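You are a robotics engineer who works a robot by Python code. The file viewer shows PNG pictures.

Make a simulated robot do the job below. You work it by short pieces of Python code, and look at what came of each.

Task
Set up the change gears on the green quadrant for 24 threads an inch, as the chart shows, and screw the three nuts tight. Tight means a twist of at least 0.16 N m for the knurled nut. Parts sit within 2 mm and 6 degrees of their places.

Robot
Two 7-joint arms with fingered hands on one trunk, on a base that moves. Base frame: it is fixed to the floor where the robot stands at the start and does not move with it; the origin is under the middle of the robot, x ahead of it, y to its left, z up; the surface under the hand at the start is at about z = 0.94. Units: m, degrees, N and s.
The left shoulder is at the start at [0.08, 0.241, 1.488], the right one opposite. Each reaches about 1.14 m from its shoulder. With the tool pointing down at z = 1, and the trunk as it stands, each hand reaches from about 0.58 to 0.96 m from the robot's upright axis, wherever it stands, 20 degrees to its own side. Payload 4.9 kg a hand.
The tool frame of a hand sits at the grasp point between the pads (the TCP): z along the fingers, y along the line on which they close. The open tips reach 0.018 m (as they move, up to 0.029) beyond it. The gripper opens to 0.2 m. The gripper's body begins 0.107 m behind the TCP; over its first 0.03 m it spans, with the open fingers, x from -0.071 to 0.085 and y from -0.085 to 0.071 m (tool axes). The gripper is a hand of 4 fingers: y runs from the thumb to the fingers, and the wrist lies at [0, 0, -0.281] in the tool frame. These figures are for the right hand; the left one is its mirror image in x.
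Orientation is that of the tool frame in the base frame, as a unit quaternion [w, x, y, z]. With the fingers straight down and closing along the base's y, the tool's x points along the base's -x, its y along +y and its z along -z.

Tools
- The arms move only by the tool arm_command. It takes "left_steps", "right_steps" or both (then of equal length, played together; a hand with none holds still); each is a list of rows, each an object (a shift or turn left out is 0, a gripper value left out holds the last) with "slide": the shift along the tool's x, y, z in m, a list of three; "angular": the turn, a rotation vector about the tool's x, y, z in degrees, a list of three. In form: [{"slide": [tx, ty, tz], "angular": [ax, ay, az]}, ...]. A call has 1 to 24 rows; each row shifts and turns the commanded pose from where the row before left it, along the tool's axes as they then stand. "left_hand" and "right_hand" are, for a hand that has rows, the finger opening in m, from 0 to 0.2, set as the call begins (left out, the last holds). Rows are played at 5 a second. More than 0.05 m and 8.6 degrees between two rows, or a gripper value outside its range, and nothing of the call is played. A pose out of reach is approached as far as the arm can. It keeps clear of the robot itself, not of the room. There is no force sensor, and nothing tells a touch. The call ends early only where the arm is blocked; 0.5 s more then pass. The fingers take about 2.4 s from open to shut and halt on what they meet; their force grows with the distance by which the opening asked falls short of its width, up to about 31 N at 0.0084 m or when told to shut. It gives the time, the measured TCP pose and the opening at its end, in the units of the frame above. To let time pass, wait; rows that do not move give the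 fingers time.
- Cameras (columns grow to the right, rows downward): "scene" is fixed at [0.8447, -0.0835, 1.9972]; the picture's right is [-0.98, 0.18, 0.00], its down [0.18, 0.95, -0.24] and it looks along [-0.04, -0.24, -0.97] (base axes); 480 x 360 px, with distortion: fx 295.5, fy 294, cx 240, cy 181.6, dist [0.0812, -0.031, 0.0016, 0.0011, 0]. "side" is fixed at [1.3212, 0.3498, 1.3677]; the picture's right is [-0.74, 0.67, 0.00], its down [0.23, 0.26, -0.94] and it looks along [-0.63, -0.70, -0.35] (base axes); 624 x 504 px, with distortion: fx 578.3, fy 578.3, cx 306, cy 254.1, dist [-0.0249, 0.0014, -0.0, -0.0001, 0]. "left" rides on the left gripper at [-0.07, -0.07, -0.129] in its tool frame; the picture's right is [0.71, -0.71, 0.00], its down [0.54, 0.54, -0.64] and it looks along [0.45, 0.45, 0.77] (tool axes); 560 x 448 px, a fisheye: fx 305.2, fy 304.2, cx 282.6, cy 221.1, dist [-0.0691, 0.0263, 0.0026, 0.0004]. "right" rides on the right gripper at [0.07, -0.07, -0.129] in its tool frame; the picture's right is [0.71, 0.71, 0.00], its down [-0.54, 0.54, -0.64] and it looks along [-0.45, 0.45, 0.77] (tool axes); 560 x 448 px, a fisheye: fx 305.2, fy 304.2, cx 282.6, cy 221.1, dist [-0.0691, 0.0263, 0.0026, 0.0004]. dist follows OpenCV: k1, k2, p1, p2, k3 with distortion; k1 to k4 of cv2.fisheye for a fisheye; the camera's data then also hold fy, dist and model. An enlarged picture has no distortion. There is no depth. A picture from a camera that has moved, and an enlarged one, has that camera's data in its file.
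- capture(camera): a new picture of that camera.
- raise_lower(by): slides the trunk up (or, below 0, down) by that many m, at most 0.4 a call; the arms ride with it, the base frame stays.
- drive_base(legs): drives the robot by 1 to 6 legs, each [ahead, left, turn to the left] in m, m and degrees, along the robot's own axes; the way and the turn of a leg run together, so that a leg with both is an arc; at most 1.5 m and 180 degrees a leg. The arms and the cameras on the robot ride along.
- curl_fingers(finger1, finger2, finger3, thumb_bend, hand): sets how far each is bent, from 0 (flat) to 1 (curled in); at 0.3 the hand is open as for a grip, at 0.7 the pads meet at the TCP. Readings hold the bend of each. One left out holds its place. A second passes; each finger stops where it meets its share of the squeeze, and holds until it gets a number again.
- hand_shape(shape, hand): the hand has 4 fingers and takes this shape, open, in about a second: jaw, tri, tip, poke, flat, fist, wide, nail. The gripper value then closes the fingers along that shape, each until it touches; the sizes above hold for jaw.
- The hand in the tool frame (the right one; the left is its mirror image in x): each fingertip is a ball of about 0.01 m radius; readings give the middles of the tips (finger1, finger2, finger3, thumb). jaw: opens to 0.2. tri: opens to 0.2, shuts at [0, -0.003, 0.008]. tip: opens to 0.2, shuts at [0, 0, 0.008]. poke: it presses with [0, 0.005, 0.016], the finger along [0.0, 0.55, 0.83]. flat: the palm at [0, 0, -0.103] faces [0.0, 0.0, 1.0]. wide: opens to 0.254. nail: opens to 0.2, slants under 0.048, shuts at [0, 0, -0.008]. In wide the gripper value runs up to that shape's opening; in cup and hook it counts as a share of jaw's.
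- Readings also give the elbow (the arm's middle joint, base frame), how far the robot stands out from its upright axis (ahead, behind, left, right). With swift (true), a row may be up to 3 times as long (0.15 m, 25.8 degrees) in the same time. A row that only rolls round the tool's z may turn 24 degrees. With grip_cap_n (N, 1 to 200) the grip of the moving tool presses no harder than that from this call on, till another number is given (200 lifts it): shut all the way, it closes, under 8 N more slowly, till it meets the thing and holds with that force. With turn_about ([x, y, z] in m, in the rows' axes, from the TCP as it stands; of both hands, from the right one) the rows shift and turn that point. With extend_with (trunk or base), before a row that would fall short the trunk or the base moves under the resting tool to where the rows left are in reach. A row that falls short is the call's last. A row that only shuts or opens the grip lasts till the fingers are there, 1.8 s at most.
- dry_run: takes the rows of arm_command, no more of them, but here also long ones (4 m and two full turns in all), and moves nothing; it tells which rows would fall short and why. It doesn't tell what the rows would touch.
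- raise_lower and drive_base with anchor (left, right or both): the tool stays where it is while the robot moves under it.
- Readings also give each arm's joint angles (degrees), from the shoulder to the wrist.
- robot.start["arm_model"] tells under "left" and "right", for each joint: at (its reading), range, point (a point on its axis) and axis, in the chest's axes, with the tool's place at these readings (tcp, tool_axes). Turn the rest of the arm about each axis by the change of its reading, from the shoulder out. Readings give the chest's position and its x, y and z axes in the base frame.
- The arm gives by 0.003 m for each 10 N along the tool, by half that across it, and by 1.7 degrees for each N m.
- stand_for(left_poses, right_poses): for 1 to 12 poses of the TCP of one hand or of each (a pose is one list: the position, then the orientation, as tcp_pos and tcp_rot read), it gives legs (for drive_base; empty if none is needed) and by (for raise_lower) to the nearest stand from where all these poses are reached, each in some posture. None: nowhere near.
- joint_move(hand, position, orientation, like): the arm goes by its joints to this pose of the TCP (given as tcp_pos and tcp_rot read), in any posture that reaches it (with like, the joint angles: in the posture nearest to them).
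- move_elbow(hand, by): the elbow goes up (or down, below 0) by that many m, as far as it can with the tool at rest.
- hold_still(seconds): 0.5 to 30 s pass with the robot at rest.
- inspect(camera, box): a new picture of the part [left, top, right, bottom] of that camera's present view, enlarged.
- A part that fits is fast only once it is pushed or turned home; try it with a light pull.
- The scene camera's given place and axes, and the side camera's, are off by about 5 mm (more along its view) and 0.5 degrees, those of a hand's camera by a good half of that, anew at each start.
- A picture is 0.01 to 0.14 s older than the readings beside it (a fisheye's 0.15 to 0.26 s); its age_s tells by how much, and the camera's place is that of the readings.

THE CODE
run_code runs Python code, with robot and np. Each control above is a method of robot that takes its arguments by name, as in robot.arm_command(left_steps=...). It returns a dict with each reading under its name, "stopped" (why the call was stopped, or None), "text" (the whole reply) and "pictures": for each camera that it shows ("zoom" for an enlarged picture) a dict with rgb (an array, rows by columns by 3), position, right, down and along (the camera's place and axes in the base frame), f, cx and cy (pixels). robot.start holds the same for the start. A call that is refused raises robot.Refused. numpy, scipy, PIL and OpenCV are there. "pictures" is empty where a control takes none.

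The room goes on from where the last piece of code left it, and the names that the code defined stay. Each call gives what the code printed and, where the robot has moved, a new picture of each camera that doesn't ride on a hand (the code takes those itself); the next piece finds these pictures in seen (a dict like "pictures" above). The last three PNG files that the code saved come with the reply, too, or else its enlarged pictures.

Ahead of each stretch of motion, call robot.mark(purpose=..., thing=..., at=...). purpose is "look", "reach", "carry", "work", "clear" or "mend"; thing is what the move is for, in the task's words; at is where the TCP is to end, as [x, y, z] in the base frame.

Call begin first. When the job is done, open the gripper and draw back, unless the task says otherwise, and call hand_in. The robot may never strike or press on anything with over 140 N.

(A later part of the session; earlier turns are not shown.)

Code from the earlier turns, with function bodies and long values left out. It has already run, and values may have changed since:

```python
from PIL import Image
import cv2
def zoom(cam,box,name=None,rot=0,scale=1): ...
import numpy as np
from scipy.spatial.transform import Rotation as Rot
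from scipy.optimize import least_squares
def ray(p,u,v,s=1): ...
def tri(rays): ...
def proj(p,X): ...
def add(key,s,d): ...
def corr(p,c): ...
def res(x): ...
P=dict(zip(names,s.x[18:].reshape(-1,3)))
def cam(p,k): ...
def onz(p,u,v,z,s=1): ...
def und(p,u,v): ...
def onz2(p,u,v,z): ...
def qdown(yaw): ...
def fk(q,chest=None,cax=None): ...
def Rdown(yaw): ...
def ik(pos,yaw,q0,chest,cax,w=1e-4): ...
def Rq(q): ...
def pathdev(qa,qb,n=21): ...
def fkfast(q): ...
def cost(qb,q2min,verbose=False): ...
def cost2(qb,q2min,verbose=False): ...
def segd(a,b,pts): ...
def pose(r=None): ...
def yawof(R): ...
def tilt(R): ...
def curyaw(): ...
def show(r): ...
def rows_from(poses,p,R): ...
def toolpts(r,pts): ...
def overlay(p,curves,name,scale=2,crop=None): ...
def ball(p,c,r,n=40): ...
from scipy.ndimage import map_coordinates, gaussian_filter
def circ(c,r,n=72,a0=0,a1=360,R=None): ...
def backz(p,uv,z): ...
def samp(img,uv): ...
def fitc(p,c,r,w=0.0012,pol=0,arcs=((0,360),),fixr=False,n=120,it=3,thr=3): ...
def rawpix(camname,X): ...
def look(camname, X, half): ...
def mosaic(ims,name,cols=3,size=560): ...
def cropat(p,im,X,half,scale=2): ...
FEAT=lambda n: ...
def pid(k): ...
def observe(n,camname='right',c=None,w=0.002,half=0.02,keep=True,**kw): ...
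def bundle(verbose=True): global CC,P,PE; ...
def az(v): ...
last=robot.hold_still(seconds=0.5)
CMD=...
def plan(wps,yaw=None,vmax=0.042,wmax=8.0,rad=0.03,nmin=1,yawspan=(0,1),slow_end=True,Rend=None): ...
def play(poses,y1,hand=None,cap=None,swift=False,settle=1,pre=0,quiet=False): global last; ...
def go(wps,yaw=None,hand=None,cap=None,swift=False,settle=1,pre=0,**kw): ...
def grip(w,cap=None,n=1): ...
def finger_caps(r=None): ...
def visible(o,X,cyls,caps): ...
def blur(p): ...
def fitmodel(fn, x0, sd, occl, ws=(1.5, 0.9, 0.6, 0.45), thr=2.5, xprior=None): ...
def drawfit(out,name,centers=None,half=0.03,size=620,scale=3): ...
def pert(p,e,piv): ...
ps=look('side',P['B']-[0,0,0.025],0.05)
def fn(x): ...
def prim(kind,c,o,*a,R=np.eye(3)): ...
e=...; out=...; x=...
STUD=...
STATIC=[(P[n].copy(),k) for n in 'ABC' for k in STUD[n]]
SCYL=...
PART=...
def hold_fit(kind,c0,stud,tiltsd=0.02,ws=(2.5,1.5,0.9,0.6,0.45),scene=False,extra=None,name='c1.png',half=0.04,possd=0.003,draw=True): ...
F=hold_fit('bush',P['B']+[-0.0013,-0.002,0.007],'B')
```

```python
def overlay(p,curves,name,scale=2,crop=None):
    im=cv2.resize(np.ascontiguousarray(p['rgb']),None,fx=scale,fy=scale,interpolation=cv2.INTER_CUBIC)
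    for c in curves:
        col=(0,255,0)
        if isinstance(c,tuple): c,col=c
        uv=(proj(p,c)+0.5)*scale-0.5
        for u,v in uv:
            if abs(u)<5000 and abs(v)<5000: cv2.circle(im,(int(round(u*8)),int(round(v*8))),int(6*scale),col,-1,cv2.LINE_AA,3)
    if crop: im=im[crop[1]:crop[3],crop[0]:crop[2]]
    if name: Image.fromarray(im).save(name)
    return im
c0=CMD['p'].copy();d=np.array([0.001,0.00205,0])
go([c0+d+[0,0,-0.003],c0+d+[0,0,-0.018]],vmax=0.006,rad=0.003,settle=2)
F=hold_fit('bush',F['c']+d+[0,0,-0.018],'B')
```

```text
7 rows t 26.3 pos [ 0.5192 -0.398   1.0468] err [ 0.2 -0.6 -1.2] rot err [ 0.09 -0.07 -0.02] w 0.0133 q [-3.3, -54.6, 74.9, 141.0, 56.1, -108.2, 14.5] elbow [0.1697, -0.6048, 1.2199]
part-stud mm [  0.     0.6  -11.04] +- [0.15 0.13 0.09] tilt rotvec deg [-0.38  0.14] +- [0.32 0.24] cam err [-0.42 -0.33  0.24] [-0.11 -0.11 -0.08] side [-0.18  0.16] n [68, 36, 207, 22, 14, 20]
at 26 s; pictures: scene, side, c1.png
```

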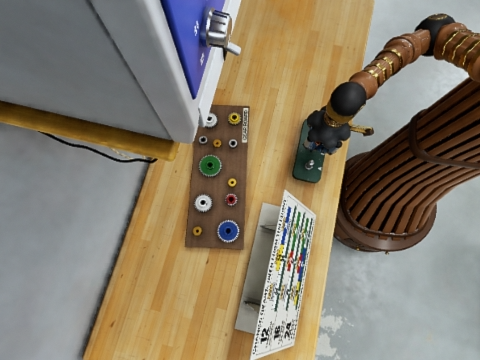

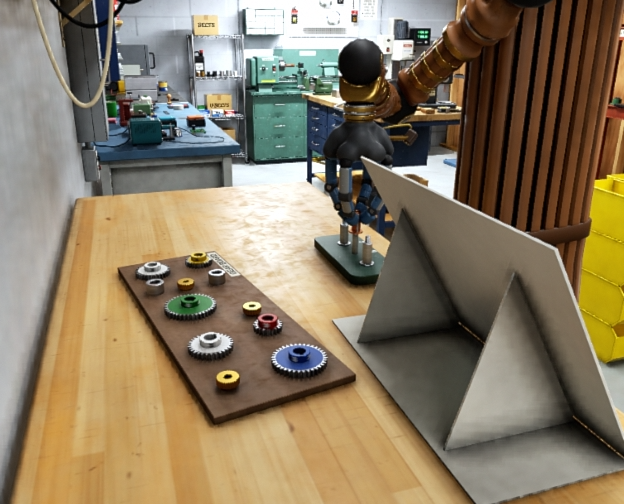

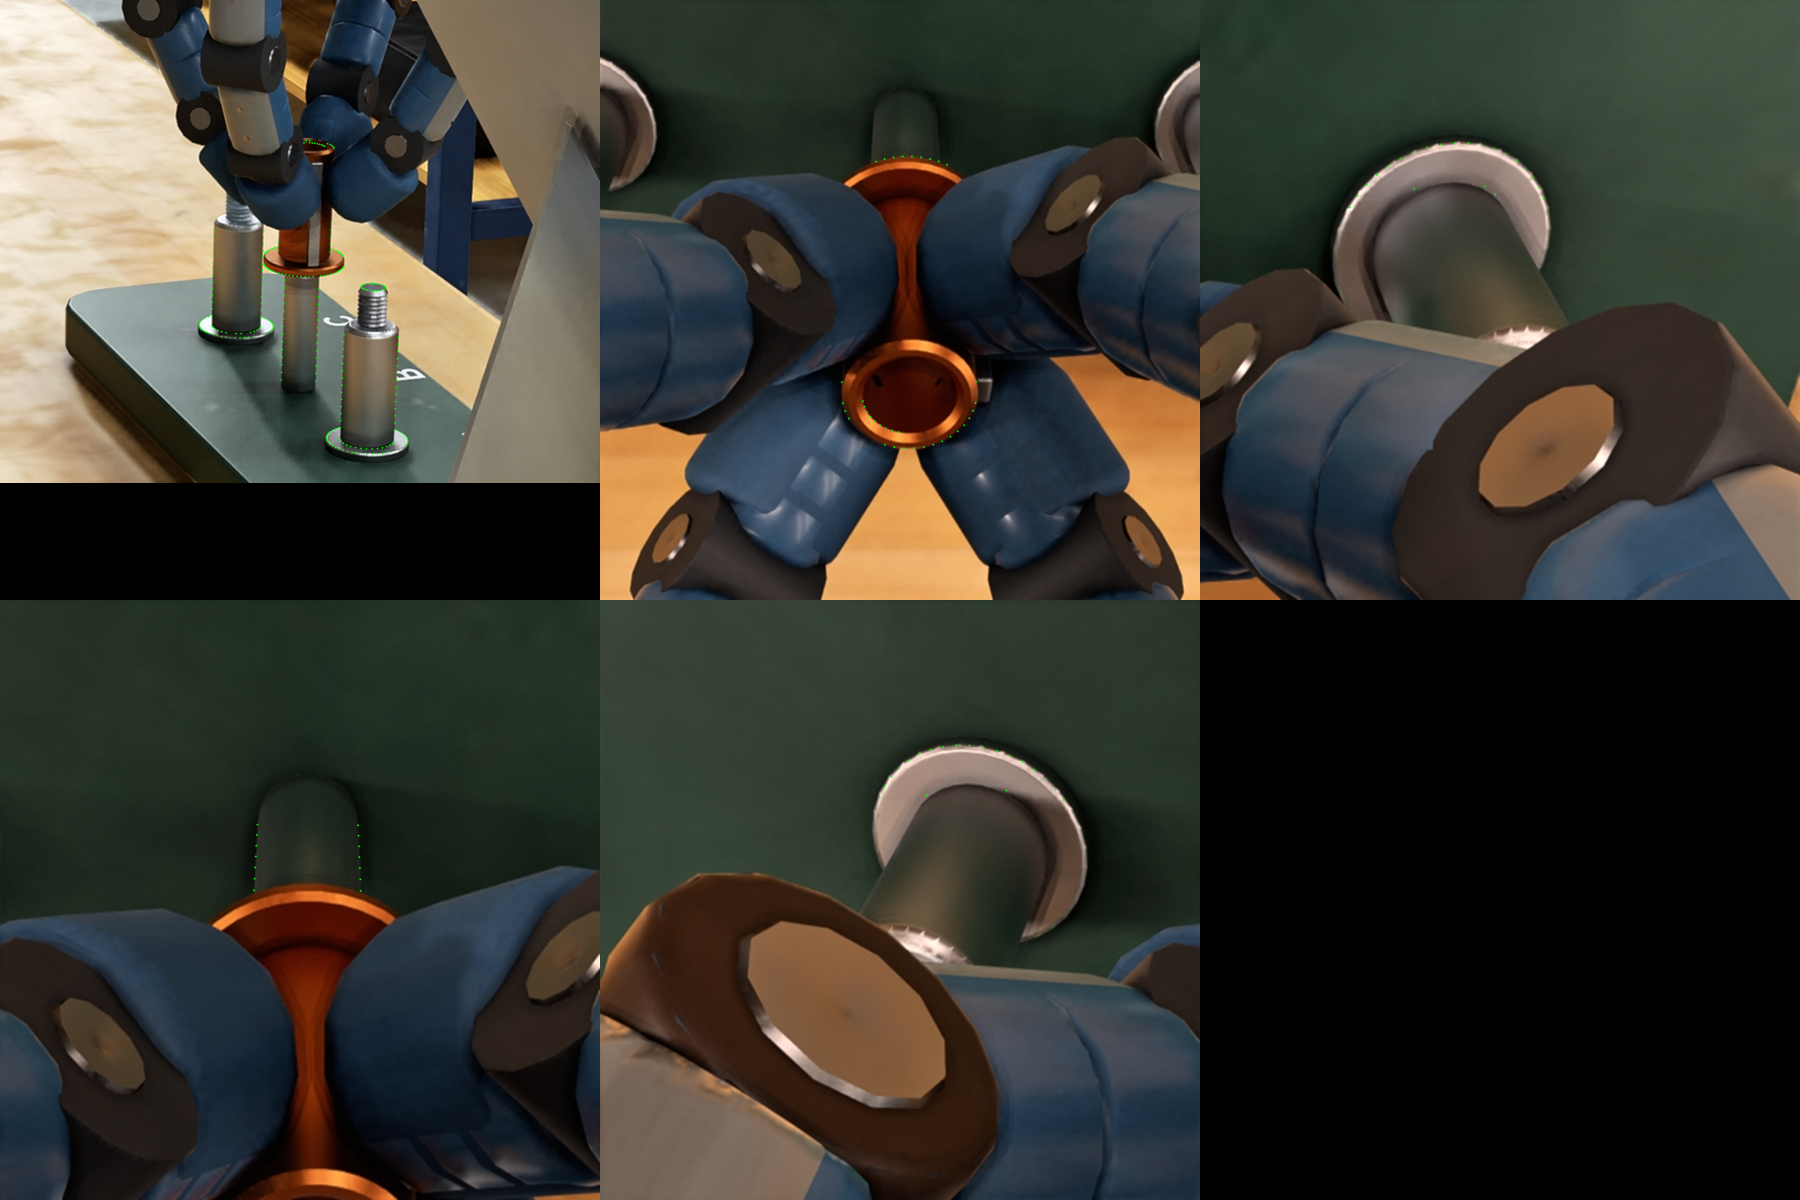

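```python
c0=CMD['p'].copy();d=np.array([0,-0.00045,0])
go([c0+d+[0,0,-0.002],c0+d+[0,0,-0.0455]],vmax=0.007,rad=0.002,settle=1)
print((np.array(last['right_fingertips'])*1000).round(1).tolist())
F=hold_fit('bush',P['B']+[0,0,-0.0562],'B',draw=False)
drawfit(F['out'][:3],'c1.png',size=800)
```

```text
10 rows t 28.4 pos [ 0.519  -0.3987  1.0015] err [-0.  -0.8 -1. ] rot err [ 0.03 -0.16 -0.02] w 0.0133 q [-1.0, -53.8, 68.2, 137.7, 50.4, -103.3, 12.0] elbow [0.1557, -0.5914, 1.2113]
[[15.2, -1.4, 7.4], [0.0, 14.9, 7.6], [-15.8, -0.1, 7.4], [0.3, -16.3, 8.2]]
part-stud mm [ -0.25   0.02 -54.91] +- [0.13 0.14 0.09] tilt rotvec deg [ 0.69 -1.06] +- [0.39 0.44] cam err [-0.27 -0.12  1.24] [-0.    0.03  0.  ] side [-0.22 -0.02] n [35, 24, 158, 0, 30, 0]
at 28 s; pictures: scene, side, c1.png
```

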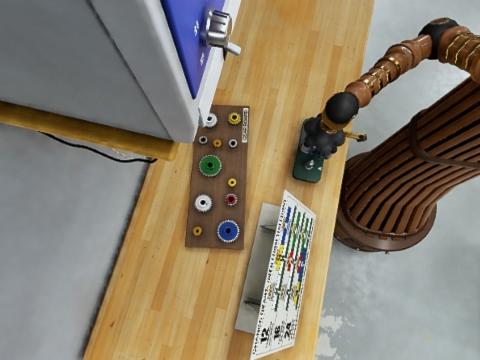

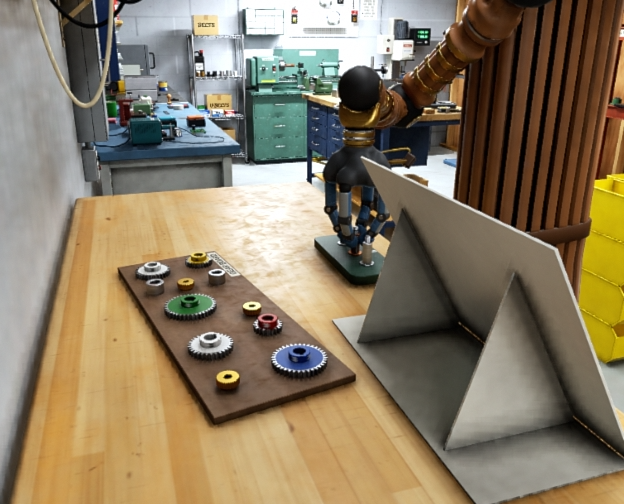

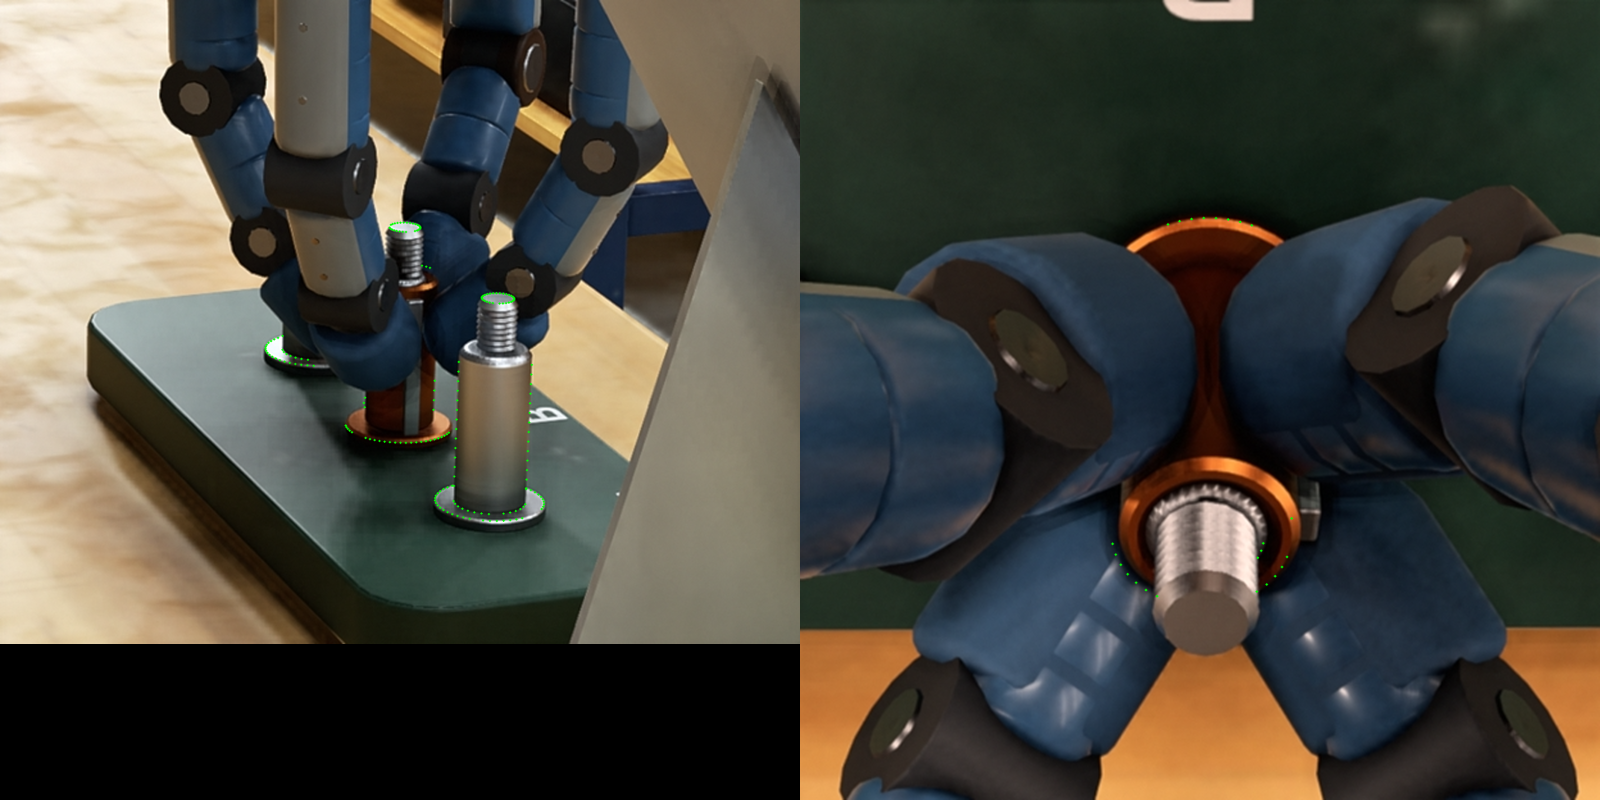

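```python
c0=CMD['p'].copy();s=P['sp2']
robot.mark(purpose='clear',thing='keyed bush',at=[c0[0],c0[1],1.05])
grip(0.05)
robot.mark(purpose='reach',thing='spacer for C',at=[s[0],s[1],0.976])
go([c0+[0,0,0.06],(s[0],s[1],1.05),(s[0],s[1],1.003)],yaw=-60,rad=0.04,yawspan=(0.2,0.9),settle=2)
def sp_fit(n,top=None):
    c=P[n].copy() if top is None else top;p=look('right',c,0.03)
    return p
p=look('right',s,0.03);overlay(p,[circ(s,0.0142,48),circ(s,0.01,36),circ(s-[0,0,0.02],0.015,48)],'c1.png')
ps=look('side',P['B']-[0,0,0.03],0.04);overlay(ps,[circ(P['B']-[0,0,0.0537],0.0137,36)],'c2.png')
pt=look('scene',P['B']-[0,0,0.03],0.04);overlay(pt,[],'c3.png',2.5);
```

```text
1 rows t 29.9 pos [ 0.5191 -0.3982  1.0015] err [ 0.1 -0.3 -1. ] rot err [ 0.09 -0.07 -0.02] w 0.0487 q [-0.9, -53.8, 68.1, 137.7, 50.4, -103.3, 12.0] elbow [0.1541, -0.5954, 1.2123]
tips [[34.8, -0.8, 7.8], [0.7, 34.7, 8.1], [-35.1, 0.0, 8.2], [-0.1, -34.0, 7.8]]
14 rows t 32.7 pos [ 0.794  -0.4768  1.0042] err [-1.9  1.5  1.2] rot err [ 0.17  0.3  -0.26] w 0.0487 q [-38.4, -57.3, 96.6, 94.3, 57.7, -97.8, -9.6] elbow [0.3944, -0.586, 1.2519]
at 33 s; pictures: scene, side, c1.png, c2.png, c3.png
```

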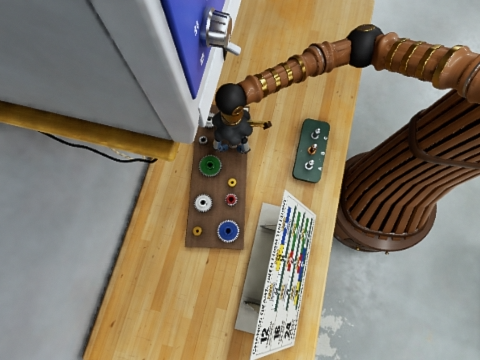

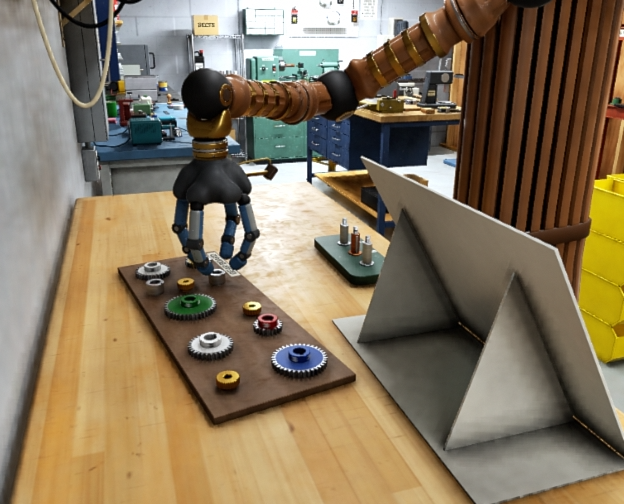

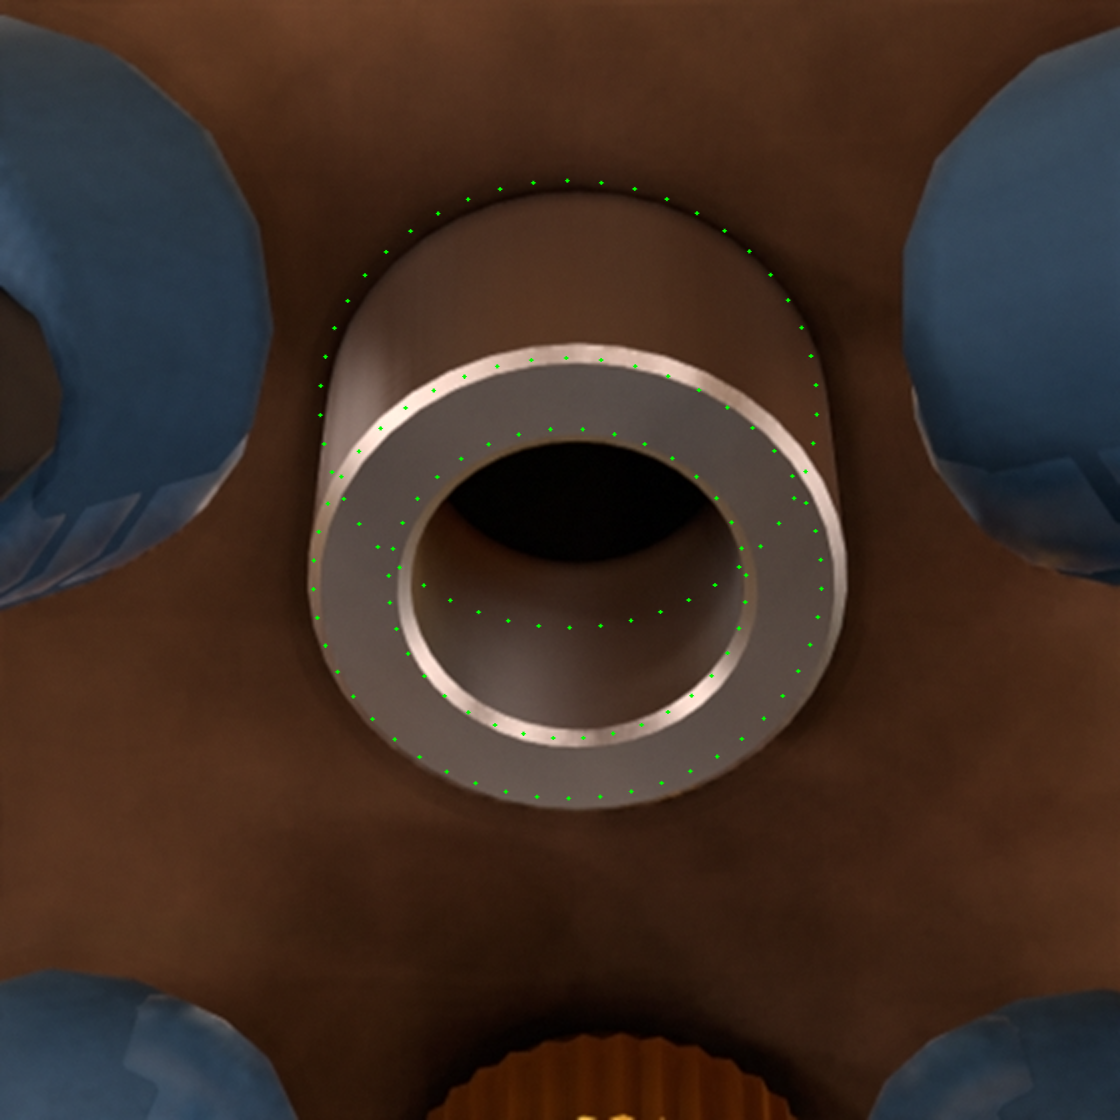

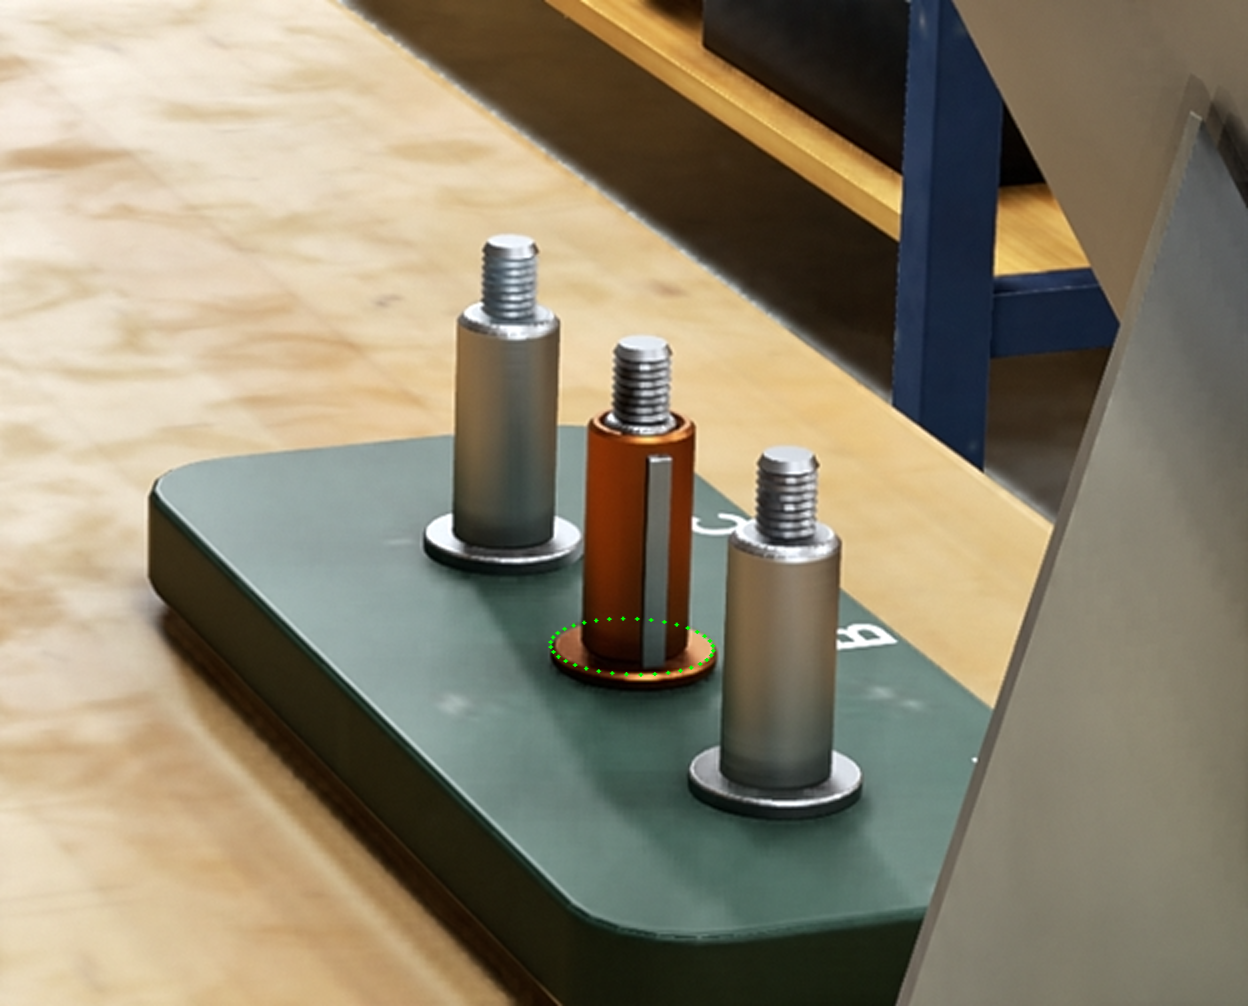

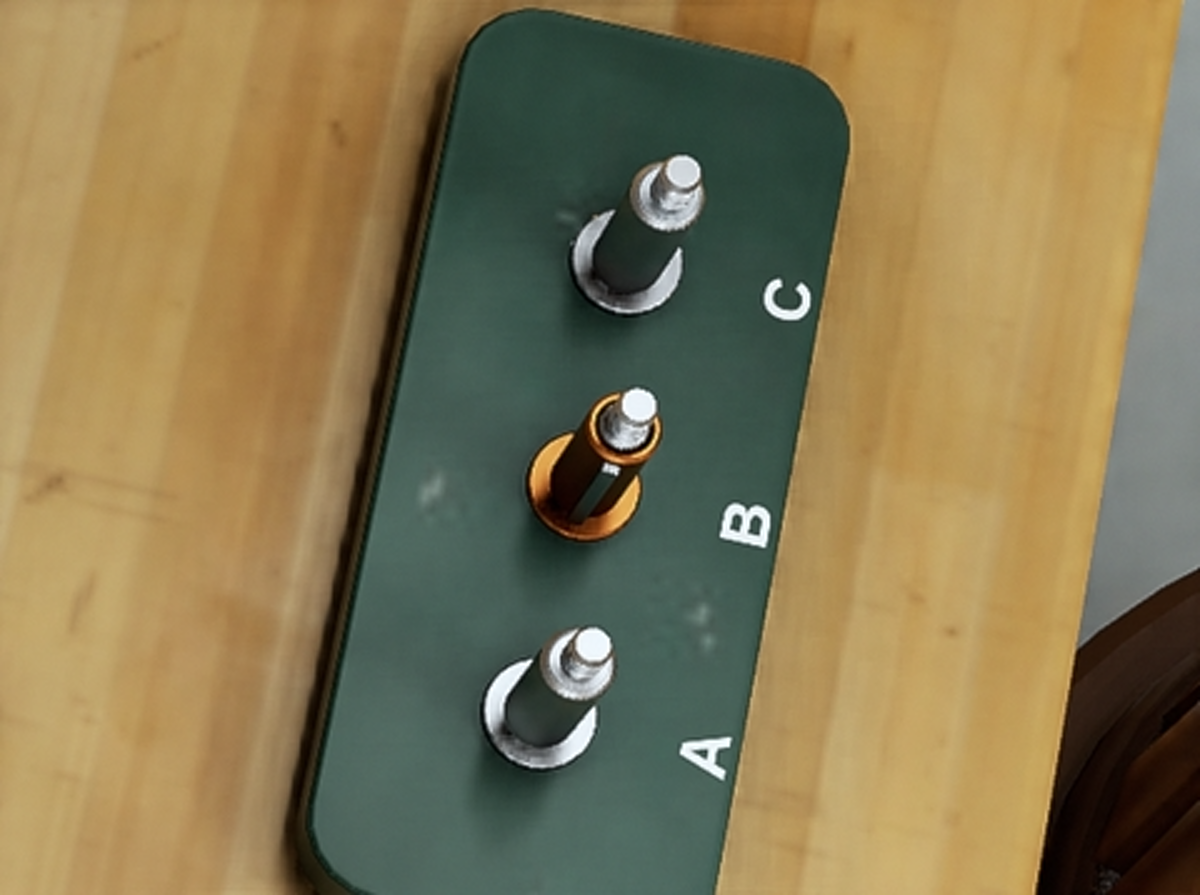

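```python
go([(s[0]+0.0008,s[1]+0.0002,0.976)],nmin=4,settle=1)
grip(0.0,cap=15)
p=look('right',s,0.03);overlay(p,[circ(s,0.0142,48),circ(s,0.01,36)],'c1.png')
ps=look('side',s,0.04);overlay(ps,[circ(s,0.0142,48),circ(s-[0,0,0.02],0.015,48)],'c2.png');
```

```text
5 rows t 33.9 pos [ 0.7961 -0.477   0.9771] err [-0.6  1.1  1.1] rot err [ 0.17  0.3  -0.26] w 0.0487 q [-38.4, -56.0, 95.2, 92.2, 56.3, -95.4, -10.7] elbow [0.3935, -0.5814, 1.2423]
1 rows t 35.4 pos [ 0.7961 -0.4769  0.977 ] err [-0.6  1.2  1. ] rot err [ 0.11  0.2  -0.26] w 0.0238 q [-38.4, -56.0, 95.1, 92.2, 56.3, -95.4, -10.6] elbow [0.3935, -0.5814, 1.2423]
tips [[21.2, 0.5, 7.7], [-0.8, 23.4, 8.5], [-21.6, -0.2, 8.3], [0.0, -20.2, 7.8]]
at 35 s; pictures: scene, side, c1.png, c2.png
```

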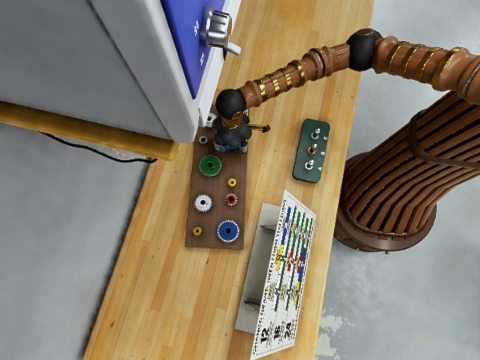

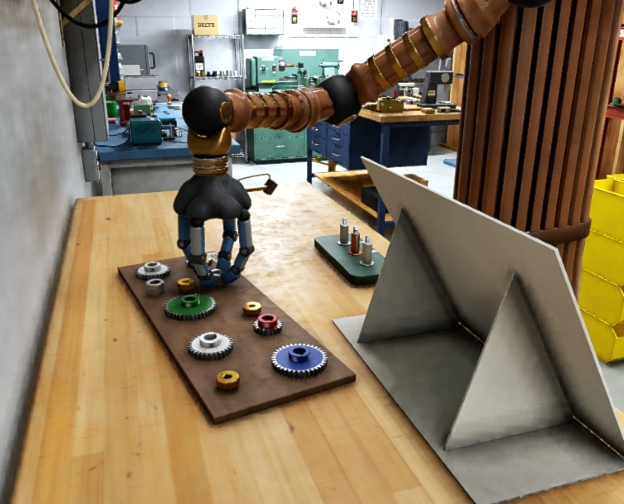

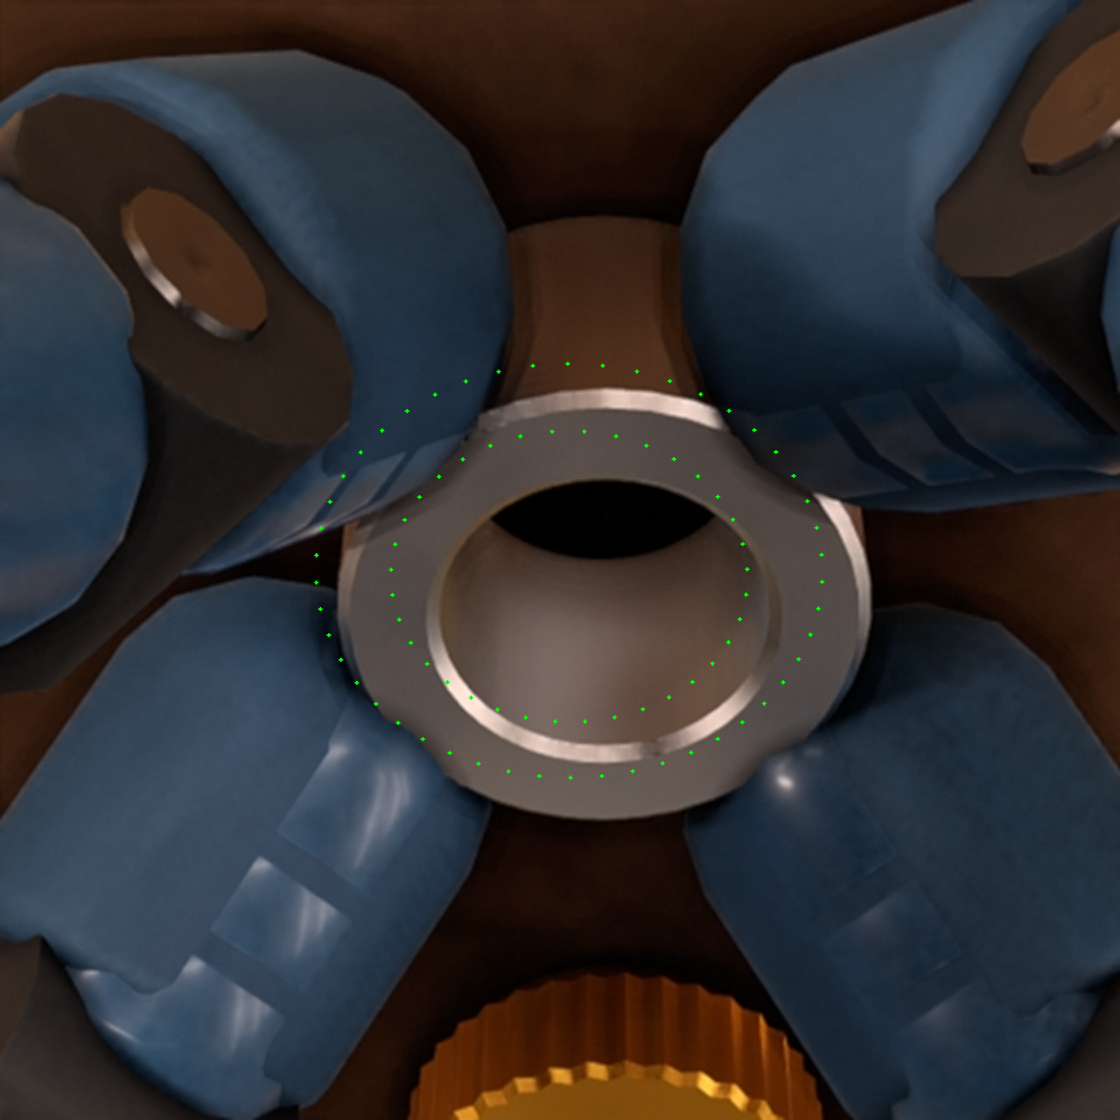

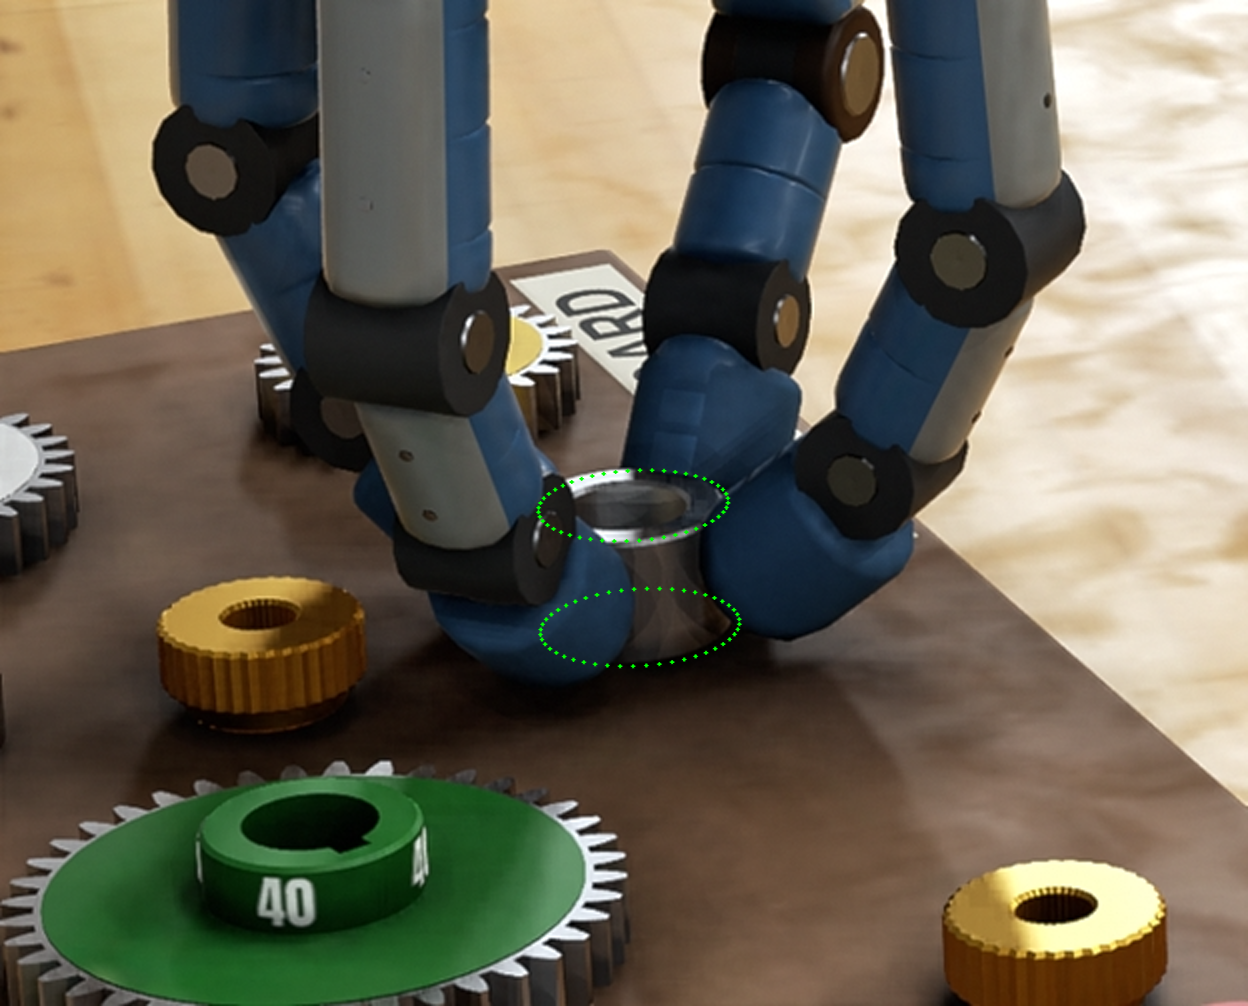

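```python
PART['sp']=dict(pr=[('c',0.0148,0.0003,'near'),('s',0.015,0.002,0.018),('c',0.0149,0.0193,'far'),('c',0.010,0.02,'near',40),('c',0.0092,0.0192,'far',40),('c',0.015,0.0192,'near')],cy=[(0.015,0,0.0195)],h=0.02)
SCYL+=[(P['B'].copy(),0.009,0.962,1.0045),(P['B'].copy(),0.014,0.962,0.965)]
STATIC=[(c,k) for c,k in STATIC if not(np.allclose(c,P['B']) and k[0]=='s')]+[(P['B'].copy(),('s',0.009,-0.05,-0.017))]
def tipoff():
    T=np.array(last['right_fingertips']);return np.array([(T[0,0]+T[2,0])/2,(T[1,1]+T[3,1])/2,0])
C=P['C'].copy();off=Rdown(-69.2)@tipoff();print(off)
robot.mark(purpose='carry',thing='spacer for C',at=[C[0],C[1],0.99])
c0=CMD['p'].copy();t=C-off
go([c0+[0,0,0.075],(t[0],t[1],1.072),(t[0],t[1],1.048)],yaw=-69.2,rad=0.045,yawspan=(0.15,0.9),settle=2)
F=hold_fit('sp',pose()[0]+off-[0,0,0.0245],'C')
```

```text
[0.0016 0.0004 0.    ]
15 rows t 38.6 pos [ 0.4901 -0.453   1.0472] err [-1.7  2.  -0.8] rot err [ 0.06 -0.32 -0.18] w 0.0238 q [6.4, -55.4, 75.0, 140.0, 56.5, -107.1, 4.1] elbow [0.1075, -0.5916, 1.2266]
part-stud mm [-0.6   1.29  5.39] +- [0.19 0.16 0.14] tilt rotvec deg [-0.53  0.54] +- [0.48 0.36] cam err [ 0.72 -0.22  0.84] [-0.09 -0.21  0.5 ] side [-0.23 -0.01] n [32, 53, 192, 13, 0, 45]
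at 39 s; pictures: scene, side, c1.png
```

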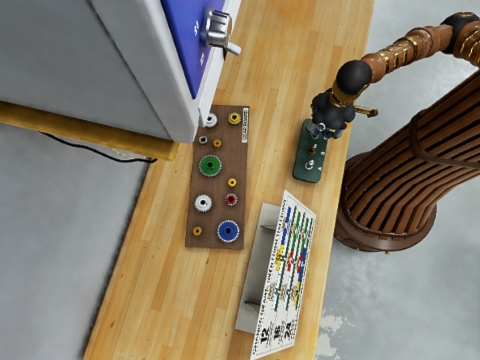

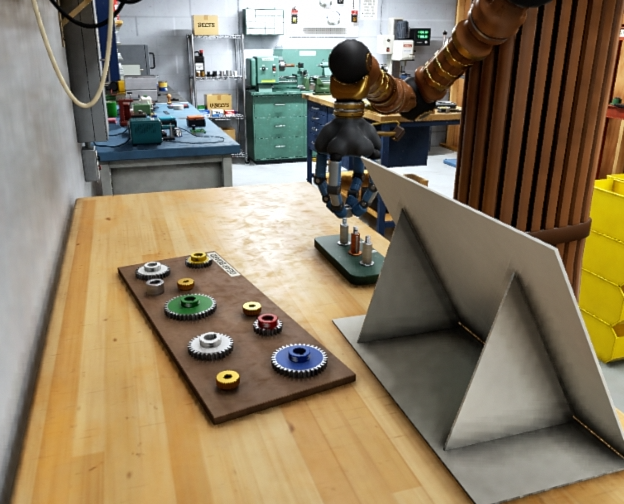

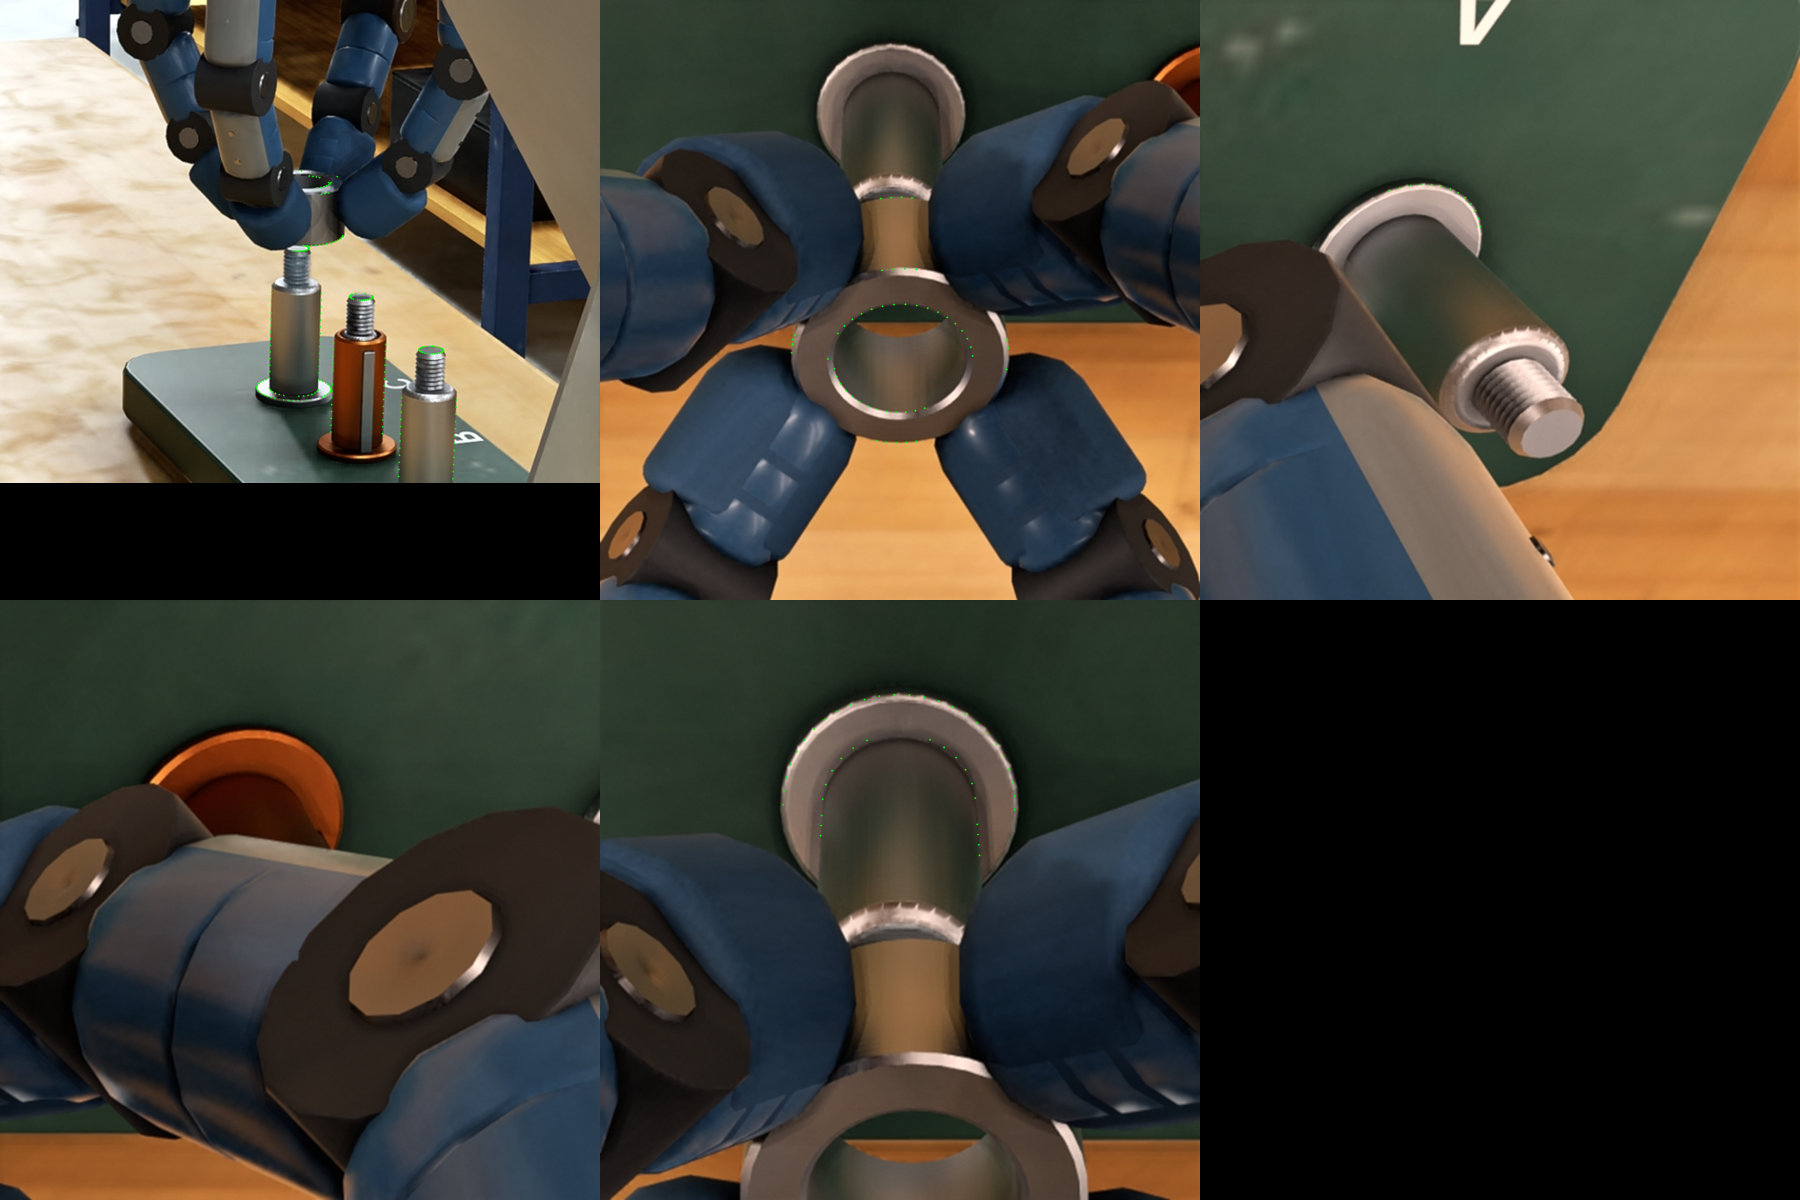

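```python
c0=CMD['p'].copy();d=np.array([0.0006,-0.0013,0])
go([c0+d+[0,0,-0.004],c0+d+[0,0,-0.016]],vmax=0.007,rad=0.003,settle=2)
F=hold_fit('sp',F['c']+d+[0,0,-0.016],'C',draw=False);drawfit(F['out'][:3],'c1.png',size=800)
```

```text
5 rows t 39.7 pos [ 0.4912 -0.456   1.032 ] err [-1.2  0.3  0. ] rot err [ 0.12 -0.22 -0.18] w 0.0237 q [7.2, -55.2, 73.2, 138.7, 54.9, -105.5, 3.0] elbow [0.1065, -0.5886, 1.2262]
part-stud mm [-0.01 -1.49 -9.26] +- [0.16 0.12 0.13] tilt rotvec deg [-0.13  0.81] +- [0.51 0.37] cam err [ 0.15 -0.72 -1.15] [-0.08  0.03  0.17] side [-0.25 -0.01] n [33, 46, 187, 44, 0, 33]
at 40 s; pictures: scene, side, c1.png
```

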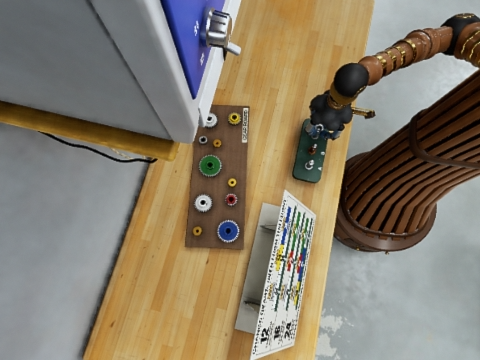

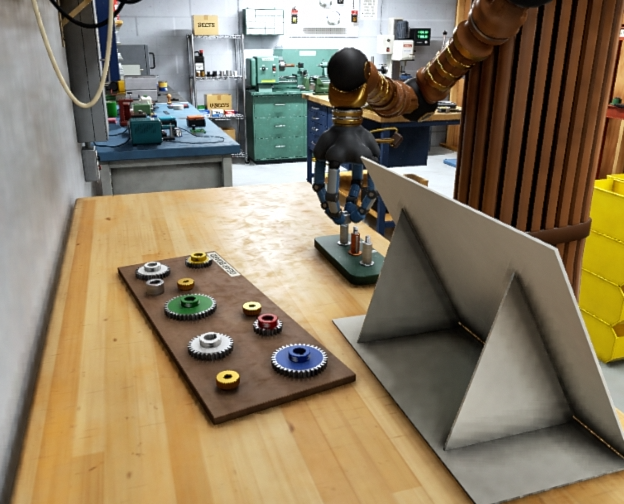

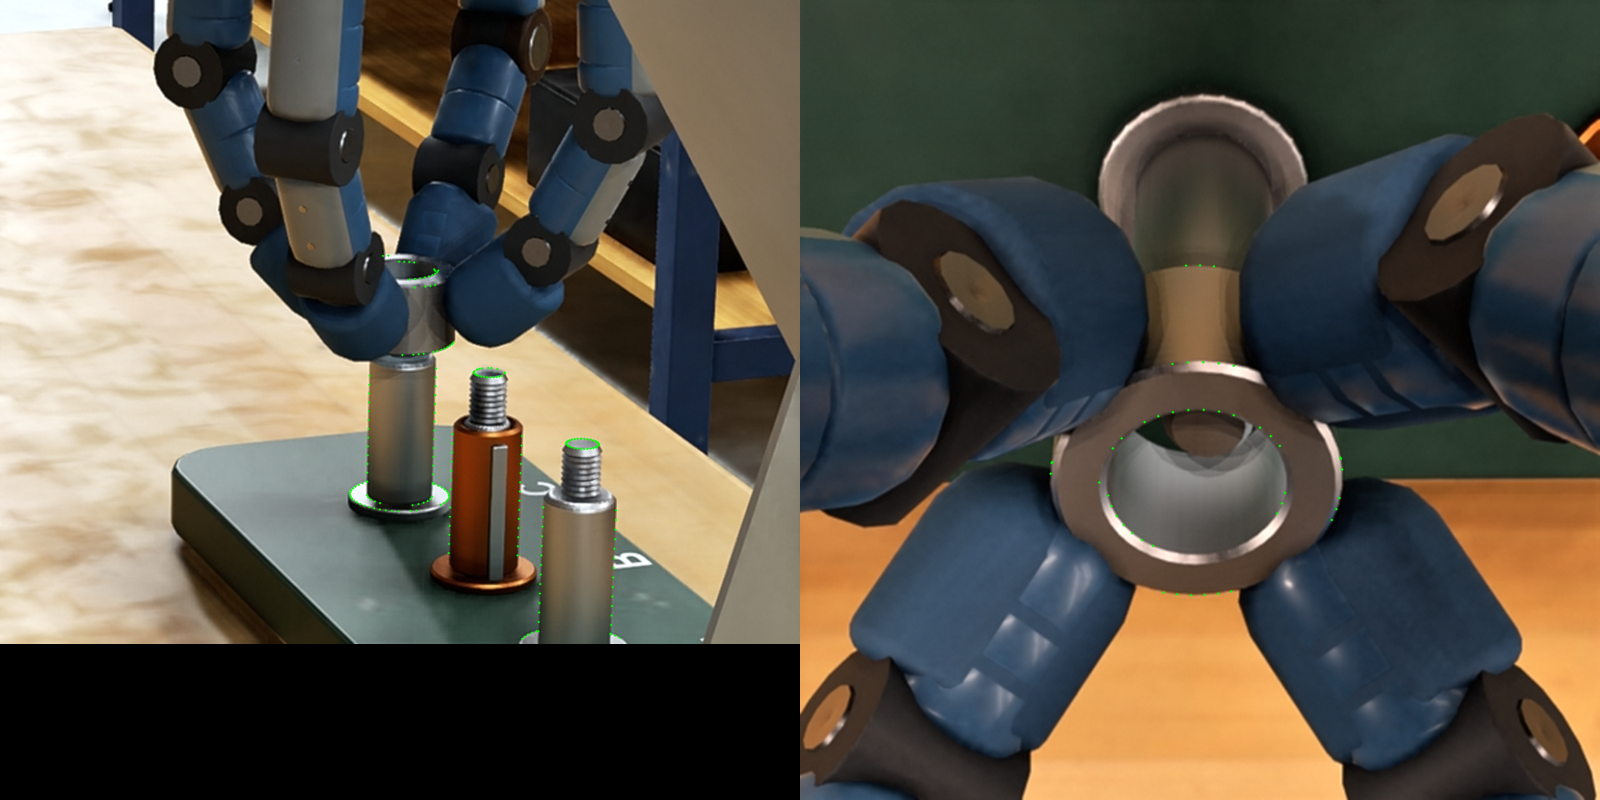

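```python
last=robot.hold_still(seconds=1.0);print(pose()[0]-CMD['p'])
F=hold_fit('sp',F['c'],'C',draw=False)
```

```text
[-0.0013  0.0003  0.0001]
part-stud mm [ 0.14 -1.37 -9.03] +- [0.16 0.12 0.12] tilt rotvec deg [0.23 0.6 ] +- [0.44 0.35] cam err [ 0.22 -0.66 -0.97] [-0.12 -0.03  0.15] side [-0.25  0.  ] n [37, 54, 186, 46, 0, 33]
at 41 s; pictures: scene, side, 216_zoom.png, 218_zoom.png, 220_zoom.png
```

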